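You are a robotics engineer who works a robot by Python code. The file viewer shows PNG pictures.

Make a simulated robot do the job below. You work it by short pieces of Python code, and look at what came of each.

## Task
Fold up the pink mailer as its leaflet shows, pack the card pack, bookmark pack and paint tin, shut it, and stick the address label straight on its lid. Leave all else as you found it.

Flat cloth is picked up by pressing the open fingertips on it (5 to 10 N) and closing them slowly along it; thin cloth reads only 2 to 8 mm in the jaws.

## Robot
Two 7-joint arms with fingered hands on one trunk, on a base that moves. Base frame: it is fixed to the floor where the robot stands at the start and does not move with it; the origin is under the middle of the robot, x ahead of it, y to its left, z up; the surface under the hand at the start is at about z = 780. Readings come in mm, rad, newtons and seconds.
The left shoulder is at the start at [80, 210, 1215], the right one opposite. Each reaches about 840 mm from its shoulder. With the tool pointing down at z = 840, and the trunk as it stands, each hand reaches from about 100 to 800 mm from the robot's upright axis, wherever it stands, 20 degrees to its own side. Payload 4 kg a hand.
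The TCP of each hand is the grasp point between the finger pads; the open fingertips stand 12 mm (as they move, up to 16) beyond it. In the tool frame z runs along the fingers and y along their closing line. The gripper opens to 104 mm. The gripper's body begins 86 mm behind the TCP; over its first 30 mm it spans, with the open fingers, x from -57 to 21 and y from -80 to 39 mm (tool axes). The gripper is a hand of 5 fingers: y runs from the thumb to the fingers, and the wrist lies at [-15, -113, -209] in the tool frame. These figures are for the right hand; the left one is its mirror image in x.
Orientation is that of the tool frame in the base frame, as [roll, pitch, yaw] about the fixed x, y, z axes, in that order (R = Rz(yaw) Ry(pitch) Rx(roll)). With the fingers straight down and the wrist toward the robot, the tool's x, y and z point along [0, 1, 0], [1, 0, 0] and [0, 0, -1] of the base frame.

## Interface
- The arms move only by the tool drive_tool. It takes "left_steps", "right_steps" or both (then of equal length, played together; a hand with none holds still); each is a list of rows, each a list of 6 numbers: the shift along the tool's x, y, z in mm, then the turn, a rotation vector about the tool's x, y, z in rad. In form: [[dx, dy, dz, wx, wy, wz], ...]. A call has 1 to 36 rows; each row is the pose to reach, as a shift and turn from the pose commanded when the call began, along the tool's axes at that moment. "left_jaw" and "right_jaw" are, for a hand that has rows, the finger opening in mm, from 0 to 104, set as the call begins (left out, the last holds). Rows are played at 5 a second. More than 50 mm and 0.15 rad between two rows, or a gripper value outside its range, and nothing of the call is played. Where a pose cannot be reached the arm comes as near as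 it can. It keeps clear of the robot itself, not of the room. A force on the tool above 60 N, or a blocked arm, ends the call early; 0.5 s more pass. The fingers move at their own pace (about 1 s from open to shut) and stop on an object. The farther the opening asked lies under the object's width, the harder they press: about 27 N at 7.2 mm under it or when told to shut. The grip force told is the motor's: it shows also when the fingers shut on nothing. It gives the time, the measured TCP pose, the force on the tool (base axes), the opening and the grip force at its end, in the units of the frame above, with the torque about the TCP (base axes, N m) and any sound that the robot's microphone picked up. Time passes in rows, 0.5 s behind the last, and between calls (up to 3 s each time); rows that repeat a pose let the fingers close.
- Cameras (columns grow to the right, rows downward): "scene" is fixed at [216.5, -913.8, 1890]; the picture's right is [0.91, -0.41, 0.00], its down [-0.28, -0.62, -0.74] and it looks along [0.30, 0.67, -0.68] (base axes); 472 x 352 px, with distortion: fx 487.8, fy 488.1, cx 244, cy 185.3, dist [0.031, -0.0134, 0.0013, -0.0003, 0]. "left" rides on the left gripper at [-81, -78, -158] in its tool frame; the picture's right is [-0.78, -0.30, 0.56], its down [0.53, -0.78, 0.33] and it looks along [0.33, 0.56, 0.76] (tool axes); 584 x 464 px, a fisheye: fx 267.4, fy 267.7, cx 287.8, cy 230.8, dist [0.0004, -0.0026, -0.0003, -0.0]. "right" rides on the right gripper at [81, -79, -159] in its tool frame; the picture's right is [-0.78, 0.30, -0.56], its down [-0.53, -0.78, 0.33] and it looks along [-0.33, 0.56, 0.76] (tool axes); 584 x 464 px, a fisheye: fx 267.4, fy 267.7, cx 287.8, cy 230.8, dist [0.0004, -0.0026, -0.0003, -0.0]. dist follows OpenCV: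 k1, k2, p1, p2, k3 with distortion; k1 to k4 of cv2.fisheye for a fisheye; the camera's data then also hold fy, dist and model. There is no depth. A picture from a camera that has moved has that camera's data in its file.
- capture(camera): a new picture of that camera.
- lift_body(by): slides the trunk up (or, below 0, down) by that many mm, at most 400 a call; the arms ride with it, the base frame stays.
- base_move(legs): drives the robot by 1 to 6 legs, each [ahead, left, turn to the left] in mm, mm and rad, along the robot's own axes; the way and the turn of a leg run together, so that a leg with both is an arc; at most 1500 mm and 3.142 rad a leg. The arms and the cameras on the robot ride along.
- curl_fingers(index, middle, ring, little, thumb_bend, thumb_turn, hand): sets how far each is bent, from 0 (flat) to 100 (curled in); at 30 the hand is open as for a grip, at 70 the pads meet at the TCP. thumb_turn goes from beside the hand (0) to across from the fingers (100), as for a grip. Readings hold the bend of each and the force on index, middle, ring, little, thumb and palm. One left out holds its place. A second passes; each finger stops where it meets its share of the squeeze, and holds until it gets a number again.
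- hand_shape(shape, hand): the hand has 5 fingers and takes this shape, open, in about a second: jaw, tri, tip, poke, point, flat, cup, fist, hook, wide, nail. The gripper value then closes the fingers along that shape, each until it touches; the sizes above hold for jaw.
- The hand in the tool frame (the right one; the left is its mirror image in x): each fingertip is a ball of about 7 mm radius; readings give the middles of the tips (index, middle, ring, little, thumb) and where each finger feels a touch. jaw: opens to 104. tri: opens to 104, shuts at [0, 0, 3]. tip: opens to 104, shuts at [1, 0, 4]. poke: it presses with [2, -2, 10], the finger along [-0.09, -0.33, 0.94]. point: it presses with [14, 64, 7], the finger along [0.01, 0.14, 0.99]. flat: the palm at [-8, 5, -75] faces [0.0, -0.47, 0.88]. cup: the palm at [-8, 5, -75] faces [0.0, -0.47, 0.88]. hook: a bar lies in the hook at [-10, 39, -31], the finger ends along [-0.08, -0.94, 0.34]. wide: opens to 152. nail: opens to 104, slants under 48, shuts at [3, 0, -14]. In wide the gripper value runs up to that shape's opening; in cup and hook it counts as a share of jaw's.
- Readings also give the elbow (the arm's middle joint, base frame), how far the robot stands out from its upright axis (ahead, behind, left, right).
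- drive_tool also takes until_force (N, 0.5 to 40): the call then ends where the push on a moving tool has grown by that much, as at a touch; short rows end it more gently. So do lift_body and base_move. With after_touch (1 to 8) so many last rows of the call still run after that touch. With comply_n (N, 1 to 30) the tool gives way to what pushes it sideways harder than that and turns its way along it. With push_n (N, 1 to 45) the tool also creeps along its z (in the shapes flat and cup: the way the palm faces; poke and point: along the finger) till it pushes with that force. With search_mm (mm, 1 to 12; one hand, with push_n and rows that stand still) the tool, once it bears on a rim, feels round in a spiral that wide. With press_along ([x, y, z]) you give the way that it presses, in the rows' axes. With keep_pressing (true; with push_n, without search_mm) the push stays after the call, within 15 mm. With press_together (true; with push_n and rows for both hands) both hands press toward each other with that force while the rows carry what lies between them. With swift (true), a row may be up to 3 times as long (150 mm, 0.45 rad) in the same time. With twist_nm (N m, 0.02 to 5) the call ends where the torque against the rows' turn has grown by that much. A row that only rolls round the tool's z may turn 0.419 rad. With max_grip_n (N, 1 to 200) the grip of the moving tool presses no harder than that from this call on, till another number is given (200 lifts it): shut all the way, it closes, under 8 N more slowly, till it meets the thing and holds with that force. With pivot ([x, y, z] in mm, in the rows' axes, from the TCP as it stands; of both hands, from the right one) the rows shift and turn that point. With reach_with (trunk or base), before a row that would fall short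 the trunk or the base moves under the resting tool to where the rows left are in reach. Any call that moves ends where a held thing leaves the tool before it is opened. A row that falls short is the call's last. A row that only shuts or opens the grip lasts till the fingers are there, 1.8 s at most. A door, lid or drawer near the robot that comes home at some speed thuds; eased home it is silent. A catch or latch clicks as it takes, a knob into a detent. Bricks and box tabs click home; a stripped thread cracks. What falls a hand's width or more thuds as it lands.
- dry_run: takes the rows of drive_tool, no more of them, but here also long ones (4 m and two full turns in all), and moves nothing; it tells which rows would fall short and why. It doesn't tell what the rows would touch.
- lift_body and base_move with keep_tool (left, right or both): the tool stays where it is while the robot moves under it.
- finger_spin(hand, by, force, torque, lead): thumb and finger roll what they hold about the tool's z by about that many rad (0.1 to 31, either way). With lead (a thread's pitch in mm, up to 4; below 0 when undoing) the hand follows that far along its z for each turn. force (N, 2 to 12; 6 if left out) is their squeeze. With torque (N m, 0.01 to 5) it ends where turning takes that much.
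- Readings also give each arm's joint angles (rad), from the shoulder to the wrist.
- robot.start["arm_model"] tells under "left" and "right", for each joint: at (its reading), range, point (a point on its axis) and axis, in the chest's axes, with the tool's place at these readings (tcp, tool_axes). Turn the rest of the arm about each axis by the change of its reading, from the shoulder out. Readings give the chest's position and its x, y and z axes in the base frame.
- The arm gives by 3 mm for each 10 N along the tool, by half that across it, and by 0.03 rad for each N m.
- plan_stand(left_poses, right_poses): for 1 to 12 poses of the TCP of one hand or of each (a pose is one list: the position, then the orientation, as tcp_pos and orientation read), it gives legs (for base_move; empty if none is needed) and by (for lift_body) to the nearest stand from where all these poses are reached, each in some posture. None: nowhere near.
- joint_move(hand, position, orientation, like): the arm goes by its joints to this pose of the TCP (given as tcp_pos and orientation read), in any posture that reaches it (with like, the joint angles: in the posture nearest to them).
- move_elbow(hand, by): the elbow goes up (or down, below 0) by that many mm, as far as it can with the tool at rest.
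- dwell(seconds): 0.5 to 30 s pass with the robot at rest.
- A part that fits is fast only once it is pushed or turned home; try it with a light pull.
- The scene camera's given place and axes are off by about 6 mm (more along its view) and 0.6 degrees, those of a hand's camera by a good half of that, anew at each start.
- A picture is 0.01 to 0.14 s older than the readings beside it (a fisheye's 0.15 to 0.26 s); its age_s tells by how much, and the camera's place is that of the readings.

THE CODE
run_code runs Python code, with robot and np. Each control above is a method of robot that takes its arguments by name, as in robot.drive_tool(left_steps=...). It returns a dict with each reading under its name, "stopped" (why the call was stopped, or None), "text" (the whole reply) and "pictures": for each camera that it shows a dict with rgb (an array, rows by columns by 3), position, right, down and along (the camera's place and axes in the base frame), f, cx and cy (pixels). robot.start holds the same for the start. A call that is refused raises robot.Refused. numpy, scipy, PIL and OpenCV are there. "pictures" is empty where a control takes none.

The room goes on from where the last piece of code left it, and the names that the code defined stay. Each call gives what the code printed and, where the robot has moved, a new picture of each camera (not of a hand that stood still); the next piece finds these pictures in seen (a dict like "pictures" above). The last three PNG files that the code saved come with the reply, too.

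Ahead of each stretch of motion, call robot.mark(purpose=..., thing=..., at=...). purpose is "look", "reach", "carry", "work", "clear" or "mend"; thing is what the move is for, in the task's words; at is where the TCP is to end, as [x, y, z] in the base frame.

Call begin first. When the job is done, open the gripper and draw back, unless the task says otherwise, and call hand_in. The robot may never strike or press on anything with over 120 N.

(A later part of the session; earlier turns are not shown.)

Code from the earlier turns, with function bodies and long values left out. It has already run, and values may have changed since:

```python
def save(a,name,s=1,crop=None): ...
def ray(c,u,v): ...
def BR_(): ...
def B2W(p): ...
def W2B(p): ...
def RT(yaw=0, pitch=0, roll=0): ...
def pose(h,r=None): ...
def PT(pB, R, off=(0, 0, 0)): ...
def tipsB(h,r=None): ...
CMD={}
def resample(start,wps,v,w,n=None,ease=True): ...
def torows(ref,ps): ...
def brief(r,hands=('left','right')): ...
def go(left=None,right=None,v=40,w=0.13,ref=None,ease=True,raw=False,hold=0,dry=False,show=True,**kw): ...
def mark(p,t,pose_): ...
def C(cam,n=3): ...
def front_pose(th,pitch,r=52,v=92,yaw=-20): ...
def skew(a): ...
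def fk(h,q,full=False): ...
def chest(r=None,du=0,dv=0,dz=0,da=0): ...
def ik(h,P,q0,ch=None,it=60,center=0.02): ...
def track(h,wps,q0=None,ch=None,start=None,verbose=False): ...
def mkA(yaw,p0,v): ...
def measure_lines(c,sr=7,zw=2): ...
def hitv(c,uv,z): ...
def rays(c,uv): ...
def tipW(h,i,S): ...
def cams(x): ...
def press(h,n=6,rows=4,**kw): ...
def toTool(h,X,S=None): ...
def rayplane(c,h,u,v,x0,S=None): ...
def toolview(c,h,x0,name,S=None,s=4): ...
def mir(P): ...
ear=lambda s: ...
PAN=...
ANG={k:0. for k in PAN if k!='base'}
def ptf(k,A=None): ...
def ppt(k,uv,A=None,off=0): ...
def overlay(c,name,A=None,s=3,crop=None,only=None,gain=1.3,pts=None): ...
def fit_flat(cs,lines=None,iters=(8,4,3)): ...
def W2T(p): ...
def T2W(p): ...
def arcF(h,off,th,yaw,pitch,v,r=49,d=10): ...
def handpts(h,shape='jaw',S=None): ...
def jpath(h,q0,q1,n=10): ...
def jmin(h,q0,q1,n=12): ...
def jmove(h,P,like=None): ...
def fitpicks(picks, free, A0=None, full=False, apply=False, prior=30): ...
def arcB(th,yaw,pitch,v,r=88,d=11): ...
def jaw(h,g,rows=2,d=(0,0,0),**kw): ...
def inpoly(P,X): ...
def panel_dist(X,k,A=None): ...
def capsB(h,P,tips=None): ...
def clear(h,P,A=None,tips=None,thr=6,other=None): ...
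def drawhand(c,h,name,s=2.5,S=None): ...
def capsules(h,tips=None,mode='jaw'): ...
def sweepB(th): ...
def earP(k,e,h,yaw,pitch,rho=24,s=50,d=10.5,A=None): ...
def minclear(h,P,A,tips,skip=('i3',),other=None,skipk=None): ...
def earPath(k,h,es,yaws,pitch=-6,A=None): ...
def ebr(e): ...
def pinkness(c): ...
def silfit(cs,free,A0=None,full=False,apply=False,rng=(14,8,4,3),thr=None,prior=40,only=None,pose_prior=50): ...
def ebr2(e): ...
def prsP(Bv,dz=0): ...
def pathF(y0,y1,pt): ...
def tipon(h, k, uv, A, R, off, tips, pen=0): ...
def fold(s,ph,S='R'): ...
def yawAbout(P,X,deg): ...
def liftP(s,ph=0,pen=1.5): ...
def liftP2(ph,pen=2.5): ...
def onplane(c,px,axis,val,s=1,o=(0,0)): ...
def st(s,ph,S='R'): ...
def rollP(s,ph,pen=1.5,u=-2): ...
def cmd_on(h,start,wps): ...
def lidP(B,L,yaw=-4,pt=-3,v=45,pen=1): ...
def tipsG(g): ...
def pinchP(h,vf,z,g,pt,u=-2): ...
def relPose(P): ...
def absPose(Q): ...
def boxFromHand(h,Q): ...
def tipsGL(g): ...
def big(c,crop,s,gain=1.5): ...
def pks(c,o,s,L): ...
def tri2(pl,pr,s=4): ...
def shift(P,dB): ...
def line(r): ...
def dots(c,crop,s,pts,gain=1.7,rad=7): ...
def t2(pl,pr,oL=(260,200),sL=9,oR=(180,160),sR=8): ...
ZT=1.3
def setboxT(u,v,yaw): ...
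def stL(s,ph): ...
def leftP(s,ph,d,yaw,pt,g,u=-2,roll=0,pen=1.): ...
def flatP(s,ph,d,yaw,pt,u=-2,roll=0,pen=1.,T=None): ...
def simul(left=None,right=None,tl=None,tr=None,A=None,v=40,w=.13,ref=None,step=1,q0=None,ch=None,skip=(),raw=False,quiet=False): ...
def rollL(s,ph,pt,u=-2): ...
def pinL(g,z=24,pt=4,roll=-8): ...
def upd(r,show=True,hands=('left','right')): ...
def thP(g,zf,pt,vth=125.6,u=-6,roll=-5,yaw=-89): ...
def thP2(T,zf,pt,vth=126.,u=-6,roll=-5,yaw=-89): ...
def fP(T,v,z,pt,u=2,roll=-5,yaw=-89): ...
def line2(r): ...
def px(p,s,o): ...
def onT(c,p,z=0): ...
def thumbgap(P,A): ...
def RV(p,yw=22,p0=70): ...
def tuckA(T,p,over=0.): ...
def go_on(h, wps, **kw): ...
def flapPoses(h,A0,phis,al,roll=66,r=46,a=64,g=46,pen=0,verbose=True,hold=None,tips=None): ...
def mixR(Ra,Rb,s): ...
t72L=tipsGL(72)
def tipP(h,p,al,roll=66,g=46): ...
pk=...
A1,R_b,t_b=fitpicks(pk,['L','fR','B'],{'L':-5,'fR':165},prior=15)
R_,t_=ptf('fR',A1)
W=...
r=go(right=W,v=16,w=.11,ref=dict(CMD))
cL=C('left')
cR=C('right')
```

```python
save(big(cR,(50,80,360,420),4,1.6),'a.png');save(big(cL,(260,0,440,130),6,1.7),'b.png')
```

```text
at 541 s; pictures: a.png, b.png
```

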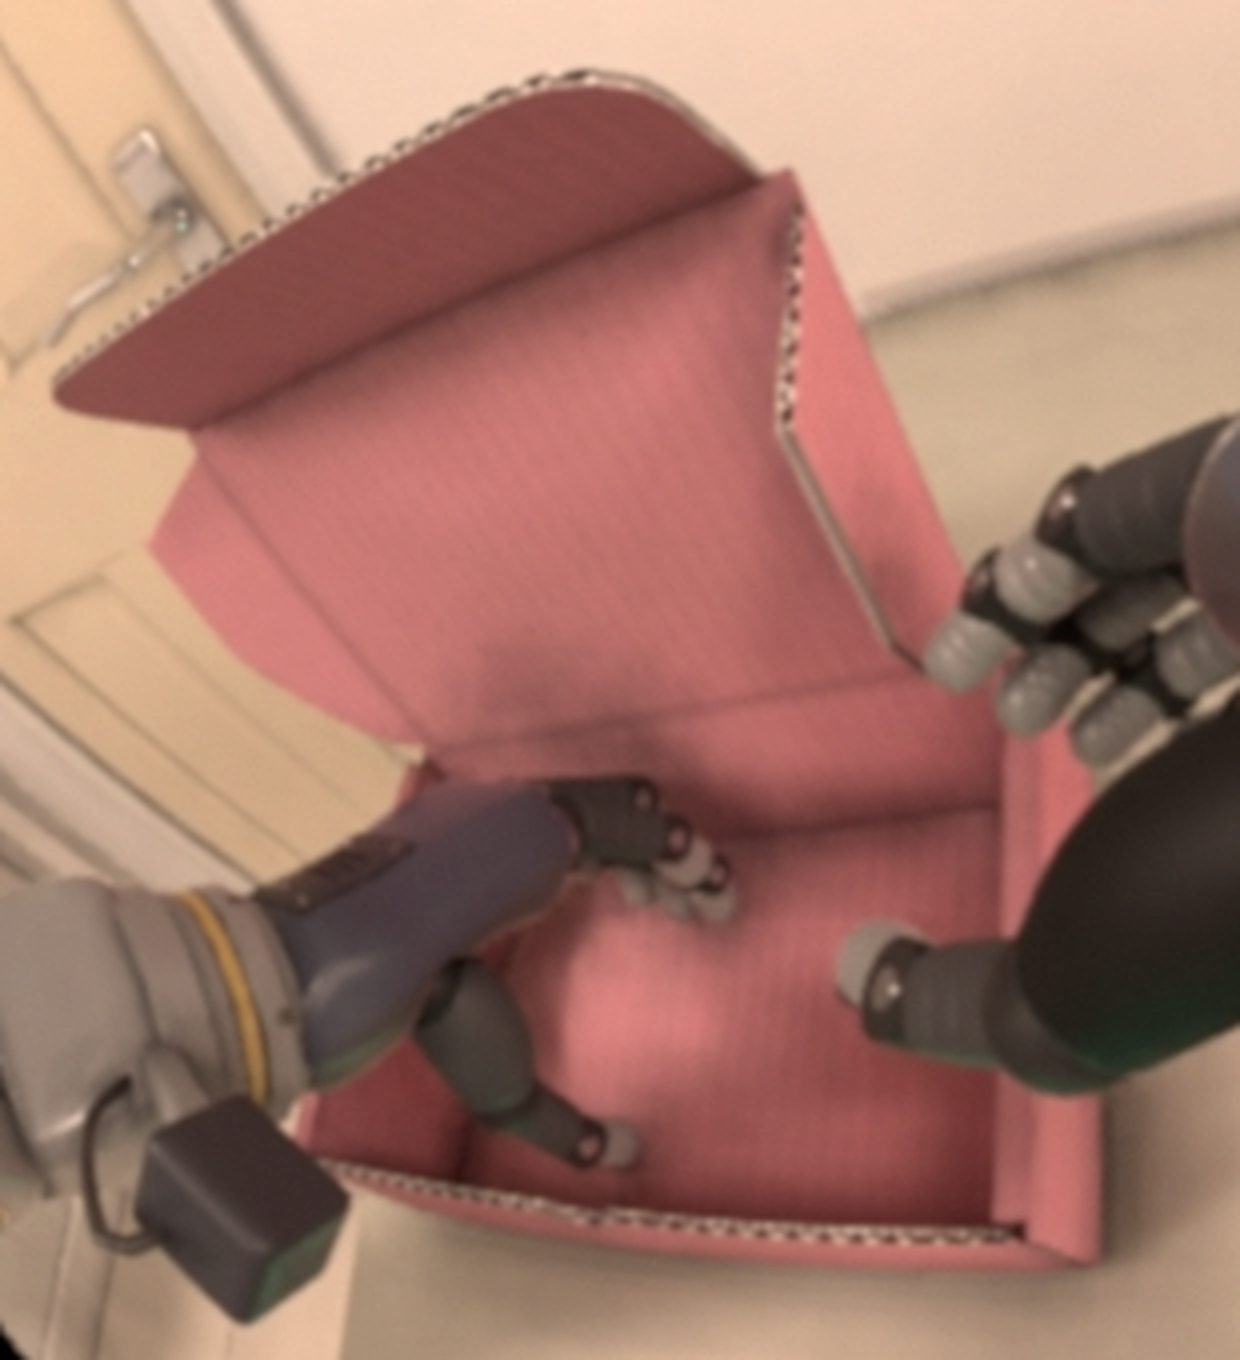

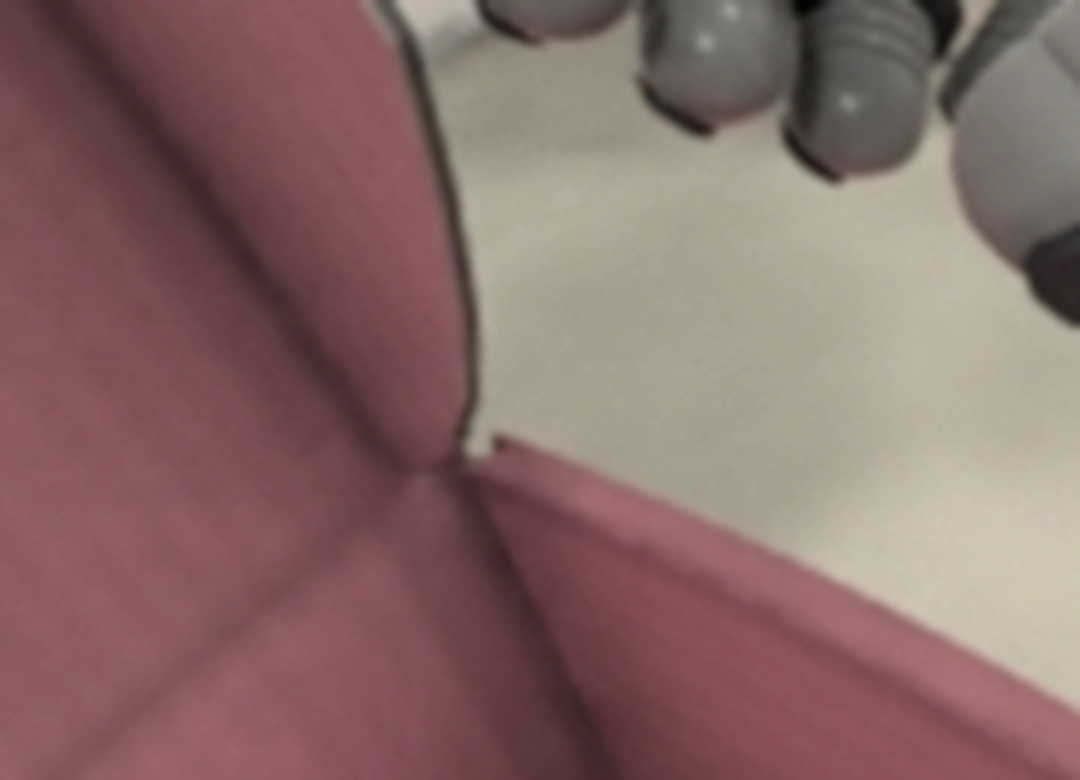

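```python
pk=pks(cL,(0,0),2,[('F',(-141.4,-112.5),(1031,365)),('base',(73,-107),(727,268)),('F',(-141.4,112.5),(376,857)),('L',(287.7,104.5),(33,329))])
pk+=pks(cR,(50,80),4,[('L',(287.7,-104.5),(792,170)),('L',(287.7,104.5),(187,437)),('L',(142.7,104.5),(428,745)),('F',(-141.4,-112.5),(1022,1232))])
A1,R_b,t_b=fitpicks(pk,['L','B'],{'L':-5},prior=15,apply=True)
def onpanel(c,k,pix,A=None,off=-1.3):
    R,t=ptf(k,A);o=(W2B(c['position'])-t)@R;d=(ray(c,*pix)@BR_())@R;s=(ZT+off-o[2])/d[2];return (o+s*d)[:2].round(1)
print('fL corner R',onpanel(cR,'fL',px((149,545),4,(50,80))),'L',onpanel(cL,'fL',px((42,467),2,(0,0))))
print('fL 2nd R',onpanel(cR,'fL',px((240,660),4,(50,80))),'L',onpanel(cL,'fL',px((140,521),2,(0,0))))
for f in (85,90,95,100,105):
    A={'fR':f};print(f,'corner',onpanel(cR,'fR',px((783,428),4,(50,80)),A),'2nd R',onpanel(cR,'fR',px((893,648),4,(50,80)),A),'2nd L',onpanel(cL,'fR',px((405,38),6,(260,0)),A),[onpanel(cL,'fR',px(p,6,(260,0)),A).tolist() for p in [(452,190),(472,320),(470,405),(455,455)]])
```

```text
pose [-0.1  0.  -0.1] {'L': np.float64(-3.9), 'B': np.float64(87.2)} res [[1.1, -1.4], [0.2, 1.3], [-0.5, -0.1], [-2.3, -1.3], [-2.3, -1.4], [-1.3, -1.1], [1.6, 1.3], [-2.2, -0.1]]
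fL corner R [257.8 162.9] L [258.  165.5]
fL 2nd R [201.3 164.7] L [202.  163.8]
85 corner [ 265.5 -175.9] 2nd R [ 216.3 -176. ] 2nd L [ 203.9 -153.6] [[186.3, -146.0], [169.2, -135.6], [156.2, -124.8], [147.2, -114.5]]
90 corner [ 258.4 -162.3] 2nd R [ 204.5 -162.4] 2nd L [ 205.6 -161.2] [[188.5, -152.8], [171.5, -141.1], [158.0, -128.7], [148.2, -116.5]]
95 corner [ 253.5 -153.4] 2nd R [ 196.4 -153.5] 2nd L [ 207.8 -172.1] [[191.7, -162.8], [174.9, -149.4], [160.8, -134.7], [149.8, -119.7]]
100 corner [ 250.  -147.1] 2nd R [ 190.4 -147.2] 2nd L [ 211.2 -189.3] [[196.5, -179.0], [180.3, -163.4], [165.4, -145.3], [152.6, -125.7]]
105 corner [ 247.2 -142.4] 2nd R [ 185.7 -142.5] 2nd L [ 217.  -219.4] [[205.3, -208.7], [190.7, -191.2], [175.3, -168.4], [159.1, -140.1]]
at 541 s; pictures: none, as the robot has not moved
```

```python
ol=[(143.5,104.5),(148,116.5),(158,129),(171,141),(188,153),(202,164),(258,164),(282,104.5)]
PAN['fL']=(PAN['fL'][0],PAN['fL'][1],ol);PAN['fR']=(PAN['fR'][0],PAN['fR'][1],[(a,-b) for a,b in ol])
ANG['fR']=90;ANG['T']=46;A0=dict(ANG);print(ANG['L'],ANG['B'])
t46L=tipsGL(46);t72=tipsG(72)
RfL=RT(-5,0,-66)
G0=PT(ppt('fL',(142.7+62,104.5+49),A0,off=-9.8-9),RfL,t46L[0])
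HR=PT((-3,-28,14),RT(8,1,4))
Lc=shift(pose('left'),(0,0,-4));Rc=pose('right')
WL=[shift(Lc,(0,0,60)),PT((-8,55,112),mixR(Lc[1],RfL,.12)),PT((5,150,135),mixR(Lc[1],RfL,.6)),PT((35,195,135),mixR(Lc[1],RfL,.85)),PT((68,192,130),RfL),G0]
WR=[shift(Rc,(-36,2,0)),PT((-52,-75,125),mixR(Rc[1],HR[1],.45)),PT((-40,-32,112),mixR(Rc[1],HR[1],.85)),PT((-8,-28,96),HR[1]),shift(HR,(0,0,50)),shift(HR,(0,0,3))]
SL=resample(Lc,WL,32,.12);SR=[Rc]*2+resample(Rc,WR,30,.12,n=len(SL)-1);SL+=[SL[-1]]
q,out=simul(left=SL,right=SR,tl=t72L,tr=t72,A=A0,raw=True,ref={'left':Lc,'right':Rc})
```

```text
-3.9079425884749144 87.16119753905406
 0 | l [-1, 22, 25] (6, 'B:r1') ik 0 mg 0.61 elb [-223, 333, 129] | r [-8, -120, 135] (10, 'fR:i3') ik 0 mg 0.46 elb [-421, -294, 84]
 1 | l [-1, 22, 56] (9, 'L:r1') ik 0 mg 0.54 elb [-212, 331, 145] | r [-8, -120, 135] (10, 'fR:i3') ik 0 mg 0.48 elb [-417, -284, 76]
 2 | l [-3, 32, 83] (14, 'L:r1') ik 0 mg 0.51 elb [-207, 344, 155] | r [-23, -119, 135] (11, 'fR:i3') ik 0 mg 0.47 elb [-424, -268, 62]
 3 | l [-7, 51, 107] (20, 'L:r1') ik 0 mg 0.50 elb [-207, 368, 158] | r [-45, -114, 134] (22, 'fR:i3') ik 0 mg 0.45 elb [-430, -249, 50]
 4 | l [-6, 71, 116] (19, 'L:r1') ik 0 mg 0.55 elb [-218, 395, 150] | r [-47, -103, 132] (21, 'fR:m2') ik 0 mg 0.52 elb [-417, -256, 55]
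 5 | l [-3, 92, 121] (16, 'fL:r1') ik 0 mg 0.63 elb [-235, 420, 139] | r [-49, -91, 129] (14, 'fR:m2') ik 0 mg 0.54 elb [-404, -267, 64]
 6 | l [0, 113, 126] (13, 'fL:r1') ik 0 mg 0.69 elb [-253, 440, 127] | r [-51, -79, 126] (13, 'fR:m2') ik 0 mg 0.52 elb [-390, -280, 78]
 7 | l [3, 134, 131] (11, 'fL:m1') ik 0 mg 0.76 elb [-273, 455, 116] | r [-50, -67, 122] (11, 'fR:m1') ik 0 mg 0.52 elb [-371, -295, 96]
 8 | l [8, 155, 135] (9, 'fL:m2') ik 0 mg 0.81 elb [-291, 464, 105] | r [-46, -53, 118] (9, 'fR:r1') ik 0 mg 0.53 elb [-347, -308, 121]
 9 | l [21, 174, 135] (10, 'fL:m2') ik 0 mg 0.86 elb [-303, 468, 97] | r [-42, -40, 115] (16, 'fR:l2') ik 0 mg 0.54 elb [-321, -317, 149]
10 | l [34, 193, 135] (13, 'fL:i3') ik 0 mg 0.90 elb [-311, 468, 91] | r [-30, -31, 107] (17, 'fR:l1') ik 0 mg 0.59 elb [-293, -318, 177]
11 | l [56, 193, 132] (14, 'fL:i3') ik 0 mg 0.95 elb [-306, 459, 90] | r [-7, -28, 92] (13, 'fR:palm') ik 0 mg 0.63 elb [-271, -312, 196]
12 | l [71, 177, 128] (19, 'fL:i3') ik 0 mg 1.01 elb [-297, 447, 89] | r [-3, -28, 62] (12, 'fR:palm') ik 0 mg 0.71 elb [-278, -311, 184]
13 | l [74, 162, 125] (22, 'fL:i3') ik 0 mg 1.04 elb [-293, 441, 89] | r [-3, -28, 32] (9, 'B:m1') ik 0 mg 0.75 elb [-288, -309, 169]
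14 | l [74, 162, 125] (22, 'fL:i3') ik 0 mg 1.03 elb [-293, 441, 89] | r [-3, -28, 17] (5, 'base:m3') ik 0 mg 0.77 elb [-293, -307, 160]
at 541 s; pictures: none, as the robot has not moved
```

```python
WL[3]=PT((35,200,135),mixR(Lc[1],RfL,.85));WL[4]=PT((68,197,130),RfL);WL[2]=PT((2,150,135),mixR(Lc[1],RfL,.6))
SL=resample(Lc,WL,28,.11);SR=[Rc]*2+resample(Rc,WR,30,.12,n=len(SL)-1);SL+=[SL[-1]]
mark('reach','pink mailer lid left flap',G0)
r=go(left=SL,right=SR,raw=True,ref={'left':Lc,'right':Rc},left_jaw=46,right_jaw=72)
print(np.round(W2B(G0[0]),1))
if not r['stopped']:
    mark('work','pink mailer',HR)
    r=press('right',15,rows=4)
cL=C('left');cR=C('right')
overlay(cL,'a.png',s=2);overlay(cR,'b.png',s=2)
```

```text
t 542.2 stopped: stopped in row 3 (left hand): the held thing left the tool; the commanded pose is now the measured one {}
  left tcpB [-3.2, 19.5, 28.3] F(B) [0.5, -0.1, -0.7] ff [0.0, 0.0, 0.1, 0.0, 0.1, 0.0] gap 28.8 grip 22.0
     tips [[9.8, 11.2, 27.8], [20.8, 26.4, 25.9], [33.0, 40.8, 26.8], [36.5, 55.1, 37.7], [-3.9, 17.3, 32.2]] elbowB [-223.0, 331.0, 124.0] q [-0.1, 0.95, -1.0, 1.38, 0.32, -1.42, 0.91]
  right tcpB [-9.0, -119.8, 135.6] F(B) [0.2, -0.6, -0.1] ff [0.1, 0.0, 0.0, 0.0, 0.0, 0.1] gap 72.0 grip 0.0
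     tips [[33.8, -124.6, 137.8], [32.2, -134.4, 124.4], [29.1, -147.1, 112.6], [25.3, -166.6, 107.7], [-50.7, -105.5, 134.1]] elbowB [-427.0, -303.0, 94.0] q [1.45, 0.8, -1.18, 1.85, 1.32, -1.04, 0.7]
   ["left joints allow a turn about the tool's z of: [2.094, -1.571]", "right joints allow a turn about the tool's z of: [2.967, -3.142]", 'stopped in row 3 (left hand): the held thing left the tool; the commanded pose is now the measured one']
[ 74.1 162.4 125.1]
at 543 s; pictures: scene, right, left, a.png, b.png
```

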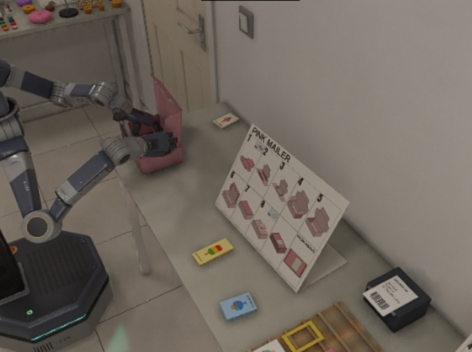

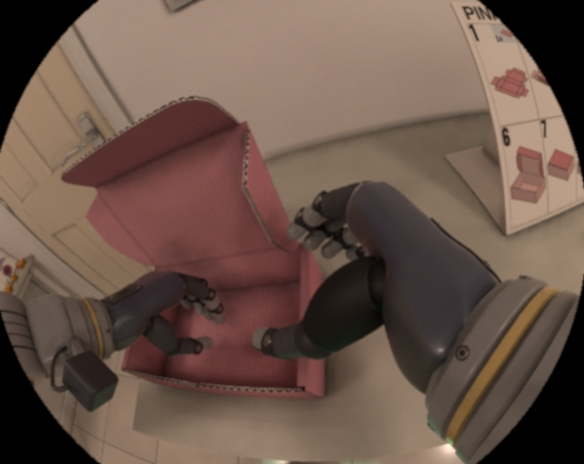

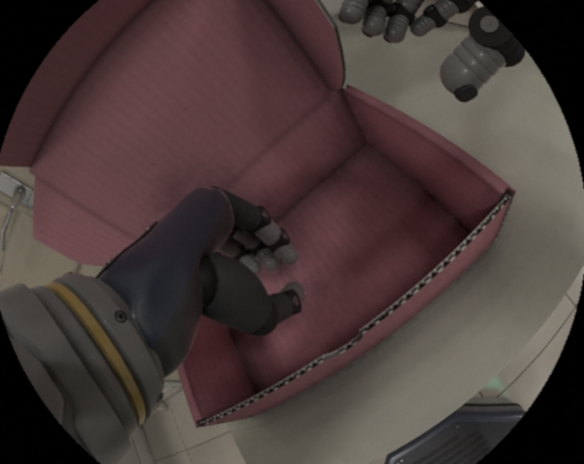

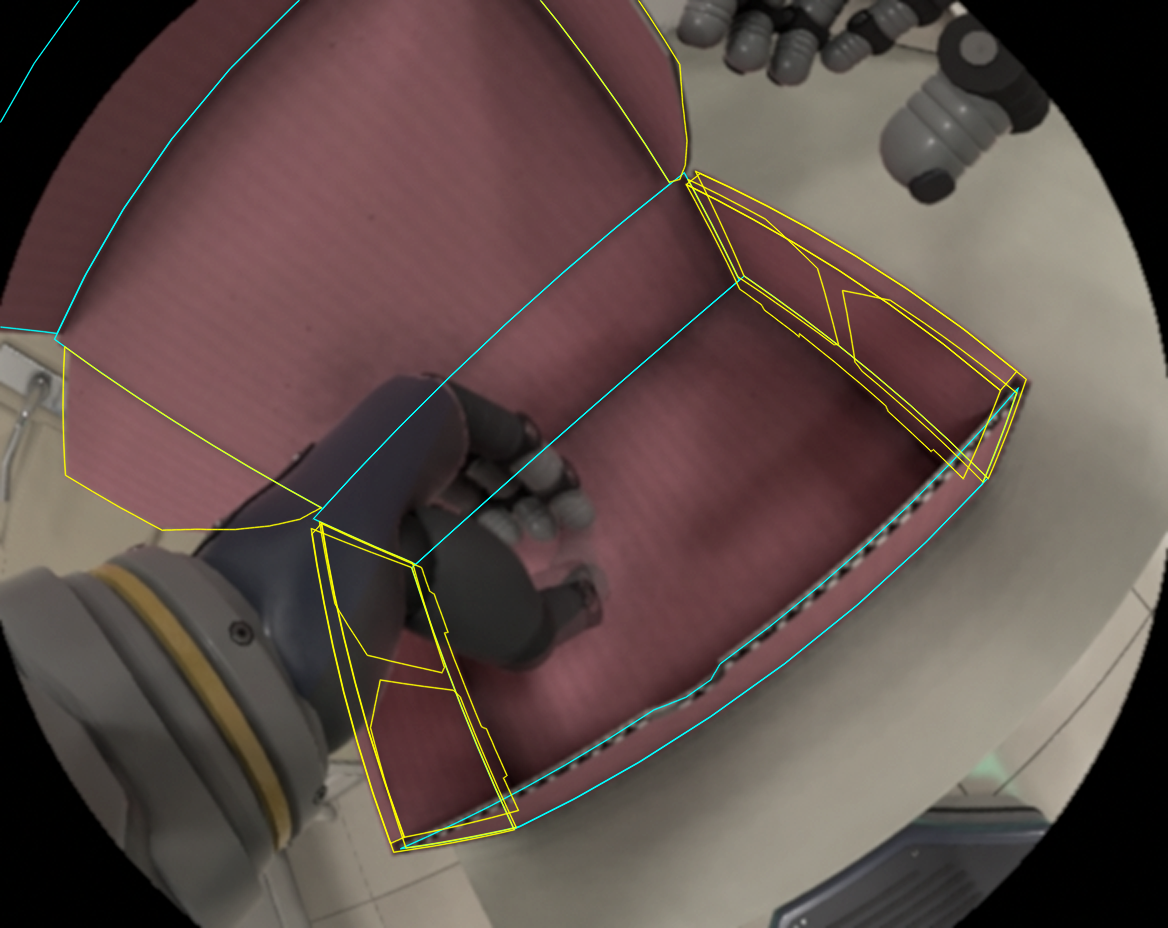

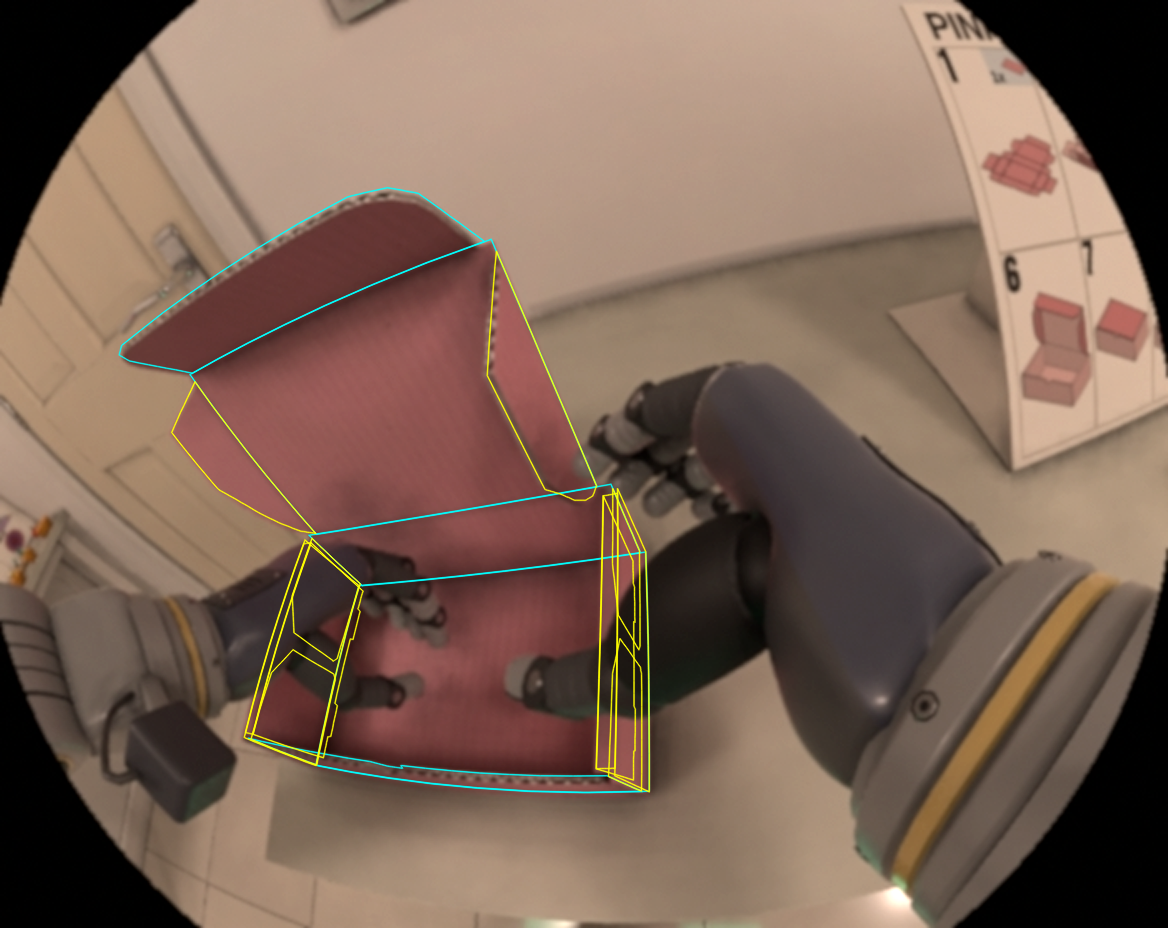

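```python
Lc=pose('left');Rc=pose('right');WL[0]=(WL[0][0],Lc[1])
SL=resample(Lc,WL,28,.11);SR=[Rc]*1+resample(Rc,WR,30,.12,n=len(SL));SL+=[SL[-1]]
mark('reach','pink mailer lid left flap',G0)
r=go(left=SL,right=SR,raw=True,ref={'left':Lc,'right':Rc},left_jaw=46,max_grip_n=200)
print(np.round(W2B(G0[0]),1))
if not r['stopped']:
    mark('work','pink mailer',HR)
    r=press('right',15,rows=4)
cL=C('left');cR=C('right')
overlay(cL,'a.png',s=2);overlay(cR,'b.png',s=2)
```

```text
t 546.6 stopped: None {}
  left tcpB [74.5, 163.1, 125.8] F(B) [0.1, -0.4, -0.3] ff [0.0, 0.1, 0.0, 0.1, 0.1, 0.1] gap 45.3 grip 0.0
     tips [[103.9, 153.8, 129.6], [104.6, 161.8, 114.4], [106.6, 171.6, 100.5], [108.5, 188.2, 92.4], [43.6, 163.6, 125.1]] elbowB [-295.0, 401.0, 69.0] q [0.31, 0.72, -0.43, 1.29, 1.25, -1.11, 0.38]
  right tcpB [-2.3, -27.8, 15.0] F(B) [-0.5, 1.4, 0.1] ff [0.0, 0.2, 0.0, 0.1, 0.1, 0.0] gap 72.1 grip 0.0
     tips [[39.0, -15.9, 11.4], [42.5, -32.2, 10.8], [45.2, -49.4, 13.8], [48.9, -65.1, 26.3], [-45.9, -33.4, 11.5]] elbowB [-294.0, -312.0, 172.0] q [0.94, 1.1, -1.53, 1.82, 0.7, -1.18, 0.81]
   ["left joints allow a turn about the tool's z of: [1.396, -2.094]", "right joints allow a turn about the tool's z of: [2.443, -3.316]"]
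[ 74.1 162.4 125.1]
t 547.7 stopped: None {}
  right tcpB [-2.1, -27.7, 13.6] F(B) [-0.3, -0.9, 15.9] ff [0.1, 6.3, 0.0, 0.0, 9.5, 0.1] gap 71.5 grip 0.1
     tips [[39.3, -16.0, 10.2], [42.4, -32.3, 10.7], [45.4, -49.5, 12.7], [48.9, -65.2, 25.2], [-46.4, -33.7, 9.3]] elbowB [-291.0, -312.0, 170.0] q [0.94, 1.09, -1.53, 1.81, 0.69, -1.18, 0.81]
   ['right_touch: [-, [-14.9, 41.5, 10.9], -, -, [-5.3, -49.6, 10.5]]', "right joints allow a turn about the tool's z of: [2.443, -3.316]"]
at 548 s; pictures: scene, right, left, a.png, b.png
```

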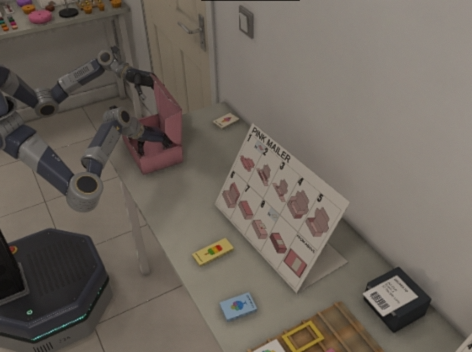

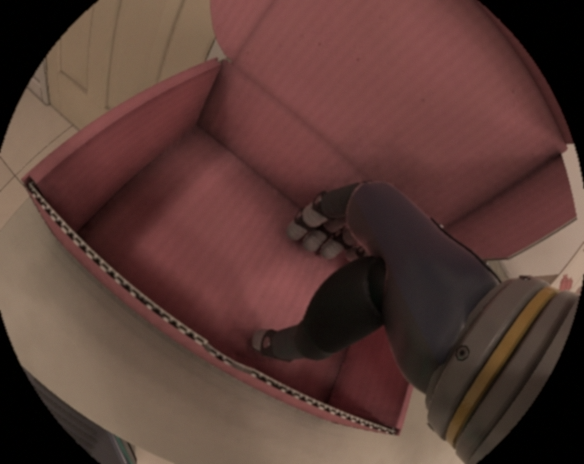

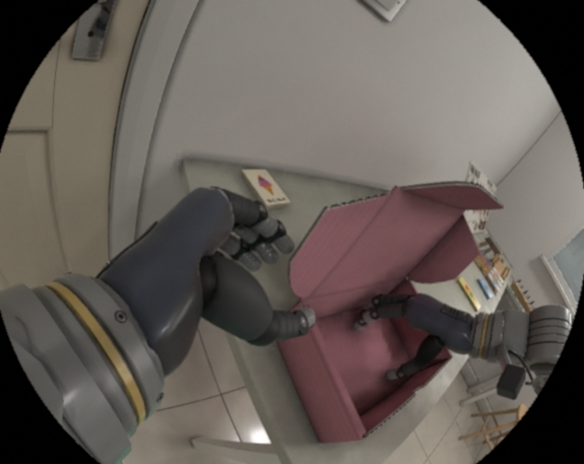

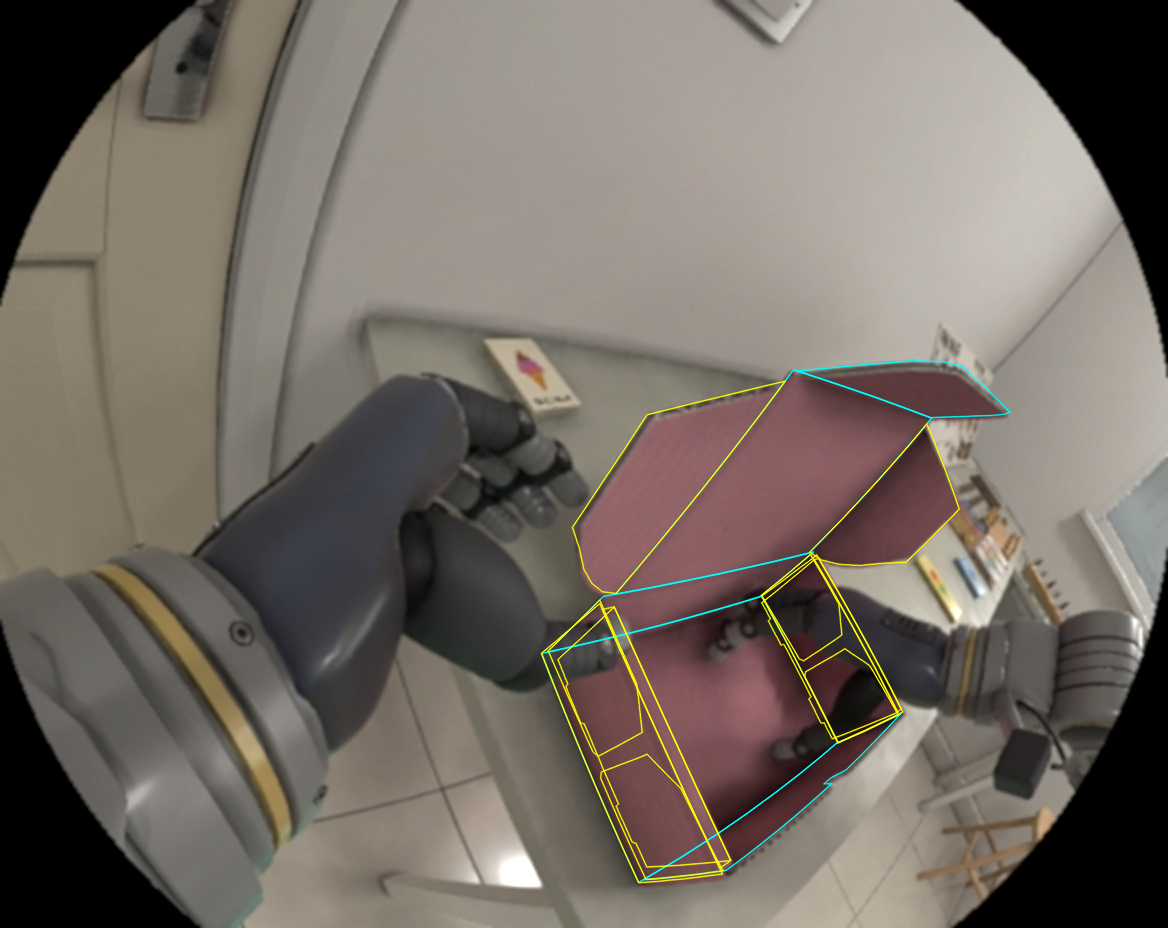

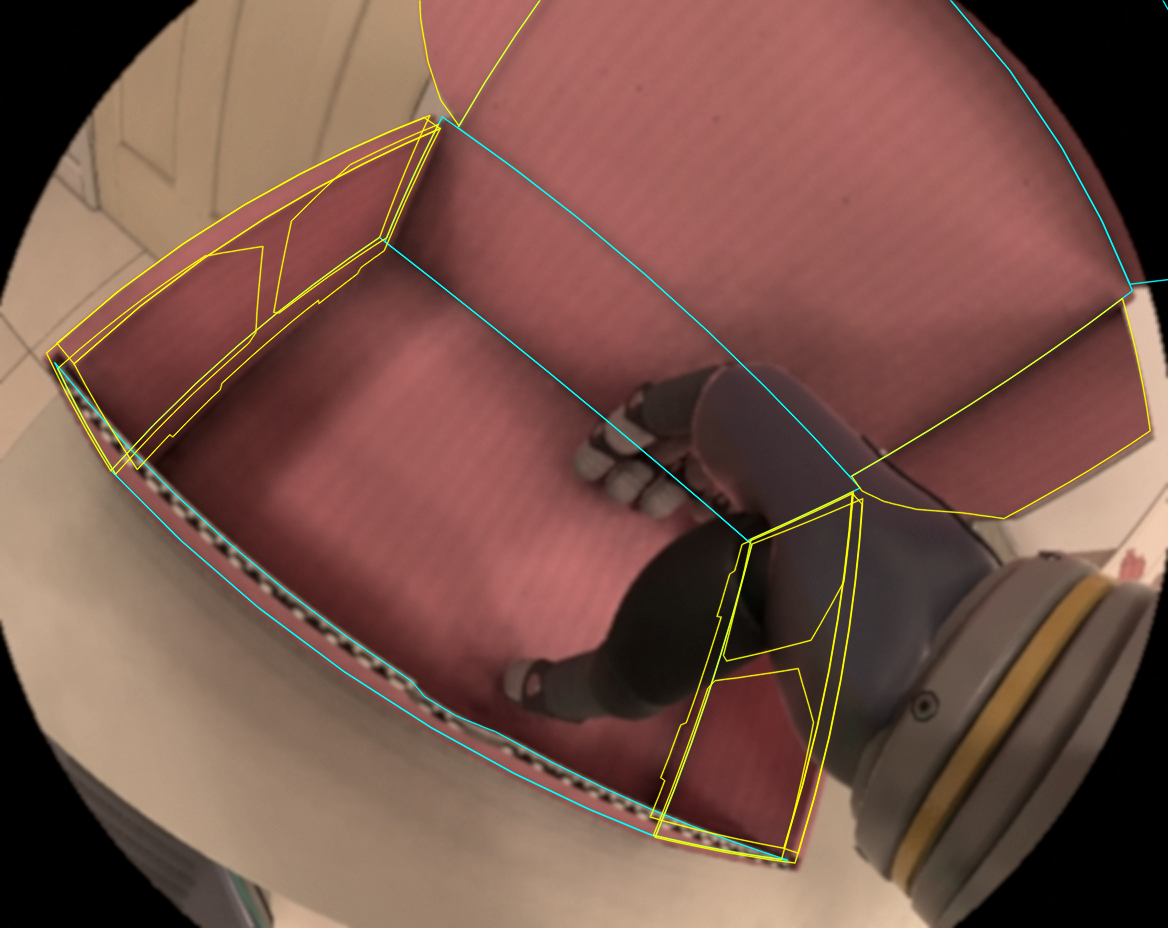

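```python
cCard1=cL
phis=[0,20,40,60,80,100,120,140];al=[-5,-3,0,4,10,17,24,30];rr=dict(zip(phis,[48,47,44.5,41.5,38.5,37,37,39]));LL=[-4,-2,0,1,1,0,-1,-2]
FL=[flapPoses('left',{**A0,'L':L_},[f],[a_],r=rr[f],a=63,pen=1.5,verbose=False)[0] for f,a_,L_ in zip(phis,al,LL)]
oth=capsB('right',pose('right'))
for P,f,L_ in zip(FL,phis,LL): print(f,np.round(W2B(P[0]+P[1]@t46L[0]),1),clear('left',P,{**A0,'L':L_,'fL':f},t46L,thr=4,other=oth))
print(track('left',FL)[:2])
mark('work','pink mailer lid left flap',FL[-1])
r=go(left=FL,v=10,w=.1,ref=dict(CMD))
print(r['right_contact_force'],r['right_finger forces'])
cL=C('left');cR=C('right')
overlay(cL,'a.png',{**A0,'L':-2,'fL':140},s=2);overlay(cR,'b.png',{**A0,'L':-2,'fL':140},s=2)
```

```text
0 [ 93.5 152.5 131.1] {'fL:i3': -2, 'fL:m3': 2}
20 [ 74.9 151.5 133. ] {'fL:i3': -2, 'fL:m3': 3}
40 [ 58.7 143.9 133.5] {'fL:i3': -2, 'fL:m3': 3}
60 [ 48.  132.4 133.5] {'fL:i3': -2}
80 [ 43.3 119.4 133.7] {'fL:i3': -2}
100 [ 43.1 106.2 134.3] {'fL:i3': -2}
120 [ 45.9  93.2 134.8] {'fL:i3': -2}
140 [ 51.8  80.  134.9] {'fL:i3': -2, 'fL:m3': 4}
(np.float64(0.0), np.float64(0.73))
t 551.2 stopped: None {}
  left tcpB [21.8, 73.2, 131.4] F(B) [-1.6, 1.9, 0.3] ff [2.3, 0.1, 0.0, 0.0, 0.0, 0.1] gap 44.9 grip 0.0
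     tips [[49.1, 80.9, 136.6], [47.1, 89.5, 119.9], [43.0, 98.6, 106.0], [35.0, 113.2, 97.9], [-3.7, 55.7, 130.8]] elbowB [-366.0, 336.0, 25.0] q [-0.08, 0.39, -0.53, 1.82, -0.12, -0.95, 1.61]
   ['left_touch: [[-10.2, 28.7, 11.8], -, -, -, -]', 'right_touch: [-, [-15.2, 42.2, 11.2], -, -, [-5.1, -49.5, 9.5]]', "left joints allow a turn about the tool's z of: [4.189, -2.094]"]
[-0.2, -0.9, 14.5] [0.0, 5.4, 0.1, 0.0, 9.9, 0.0]
at 551 s; pictures: scene, left, a.png, b.png
```

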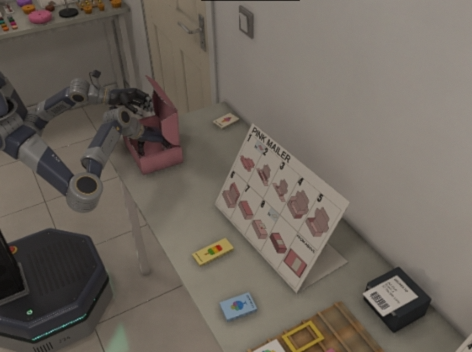

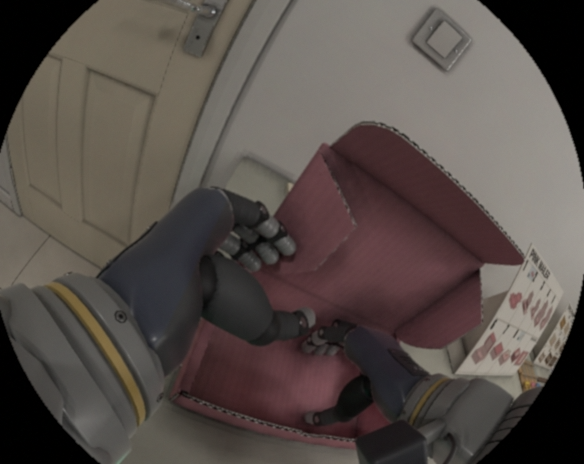

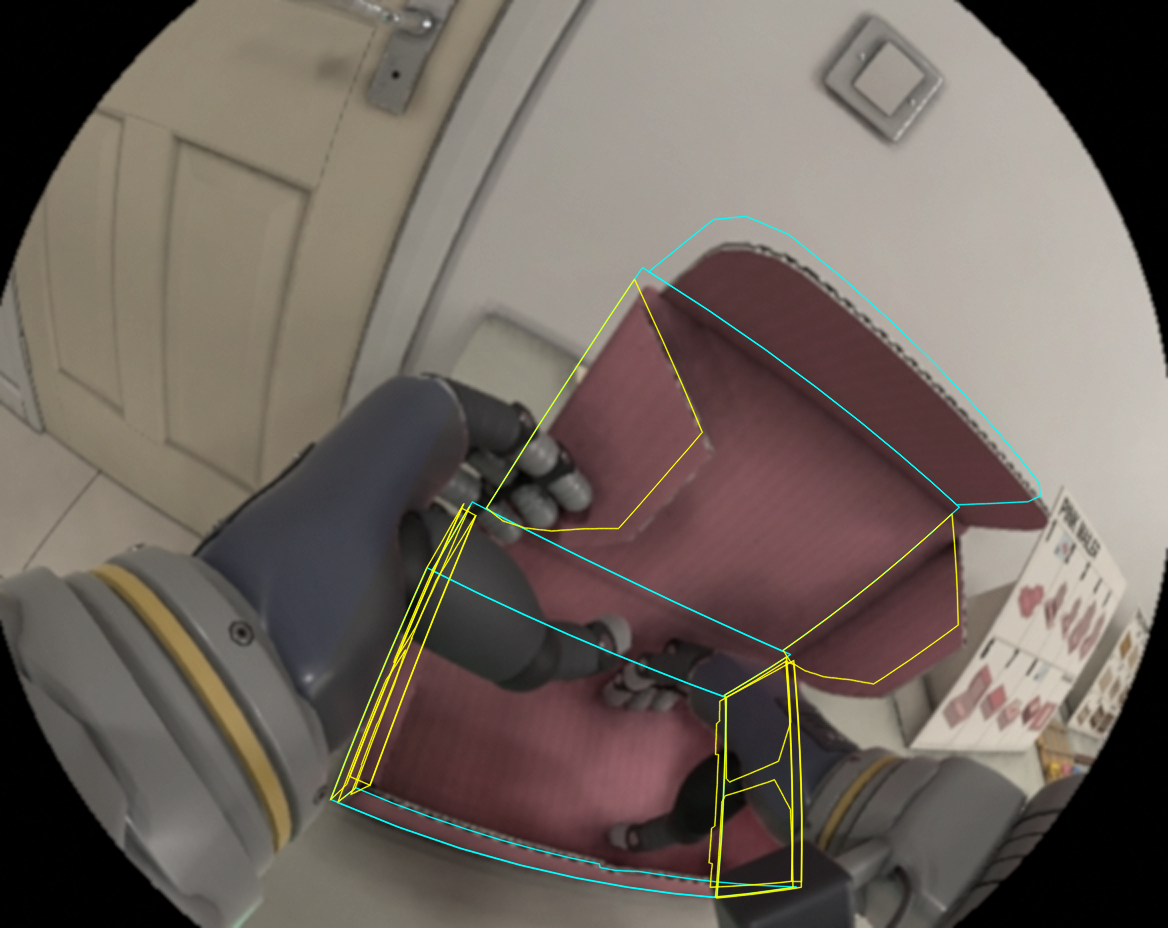

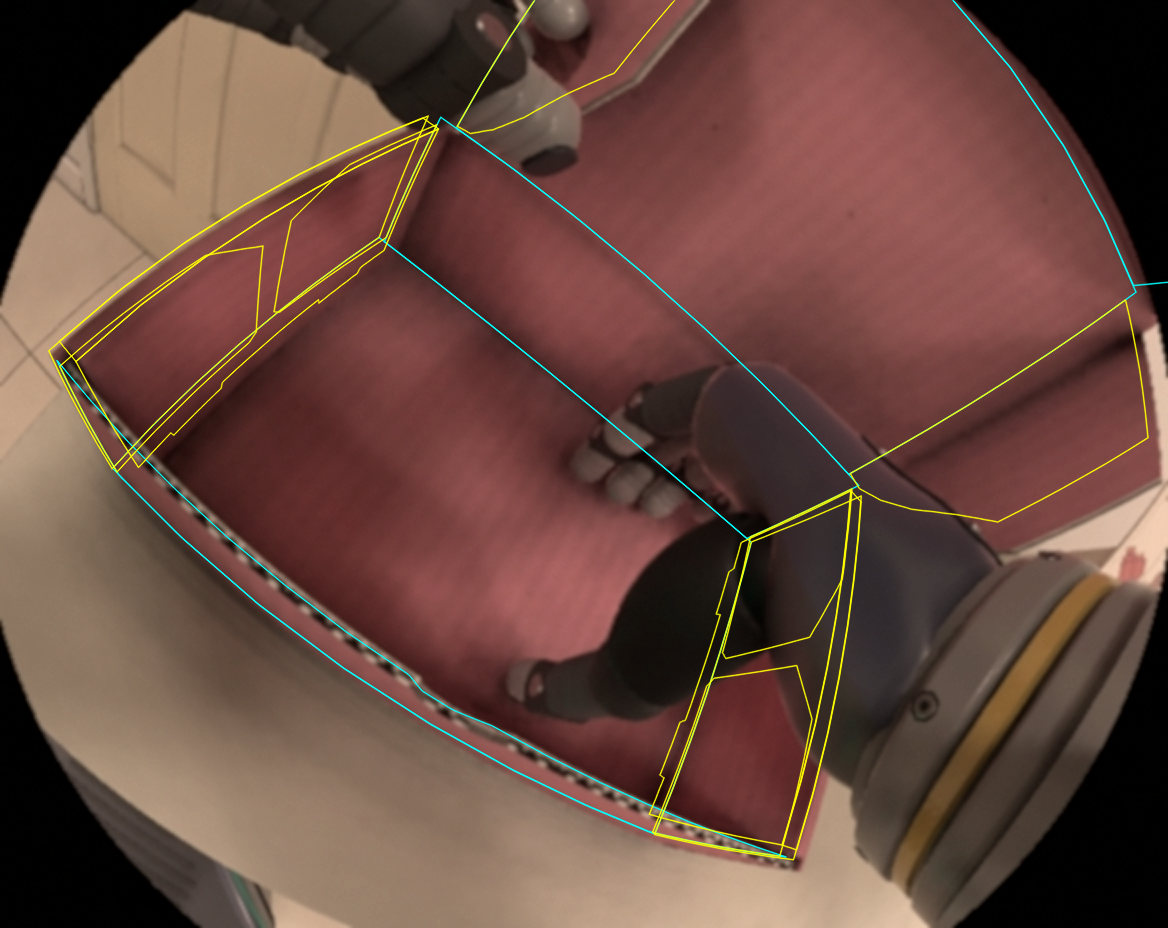

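```python
W=[tipP('left',(58,71,133),34,64),tipP('left',(70,62,131),37,62)]
for P,L_,f in zip(W,(0,-4),(152,166)): print(clear('left',P,{**A0,'L':L_,'fL':f},t46L,thr=4,other=capsB('right',pose('right'))))
mark('work','pink mailer lid left flap',W[-1])
r=go(left=W,v=7,w=.08,ref=dict(CMD))
cL=C('left');cR=C('right')
overlay(cL,'a.png',{**A0,'L':-4,'fL':166},s=2)
if r['left_finger forces'][0]>0.7:
    W=[tipP('left',(50,79,133),32,64),tipP('left',(35,97,136),24,62),tipP('left',(26,113,138),18,58),tipP('left',(20,124,140),16,55)]
    mark('clear','pink mailer lid left flap',W[-1])
    r=go(left=W,v=16,w=.11,ref=dict(CMD))
    cL=C('left');cR=C('right')
    overlay(cL,'b.png',{**A0,'fL':90},s=2);overlay(cR,'c.png',{**A0,'fL':90},s=2)
```

```text
{'fL:i2': 2, 'fL:i3': -6, 'fL:m2': 1, 'fL:m3': 1}
{'L:m2': 4, 'fL:i2': -1, 'fL:i3': -6, 'fL:m2': -4, 'fL:m3': -3, 'fL:r2': 4, 'hand:wrist-cam': 24}
t 553.6 stopped: None {}
  left tcpB [42.4, 50.0, 126.9] F(B) [-1.1, 0.8, 1.2] ff [1.7, 0.0, 0.0, 0.0, 0.1, 0.0] gap 45.3 grip 0.0
     tips [[69.9, 63.5, 130.1], [65.1, 69.9, 115.6], [59.4, 79.2, 102.3], [49.3, 93.1, 95.4], [19.2, 29.6, 126.1]] elbowB [-329.0, 315.0, 41.0] q [-0.22, 0.51, -0.52, 1.69, -0.32, -1.09, 1.82]
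   ['left_touch: [[-10.2, 31.3, 11.6], -, -, -, -]', 'right_touch: [-, [-16.0, 42.0, 10.6], -, -, [-5.6, -48.4, 9.8]]', "left joints allow a turn about the tool's z of: [5.061, -3.491]"]
t 555.5 stopped: None {}
  left tcpB [-10.1, 123.2, 138.0] F(B) [0.5, -0.2, 0.7] ff [0.0, 0.0, 0.1, 0.1, 0.0, 0.0] gap 46.4 grip 0.1
     tips [[21.5, 126.0, 141.0], [17.8, 135.0, 127.1], [15.4, 147.2, 115.3], [10.9, 164.5, 110.4], [-39.1, 112.7, 136.9]] elbowB [-354.0, 365.0, 29.0] q [0.18, 0.44, -0.53, 1.94, 0.37, -1.21, 1.11]
   ['right_touch: [-, [-16.8, 42.4, 10.2], -, -, [-5.6, -49.1, 9.8]]', "left joints allow a turn about the tool's z of: [3.84, -1.92]"]
at 555 s; pictures: scene, left, a.png, b.png, c.png
```

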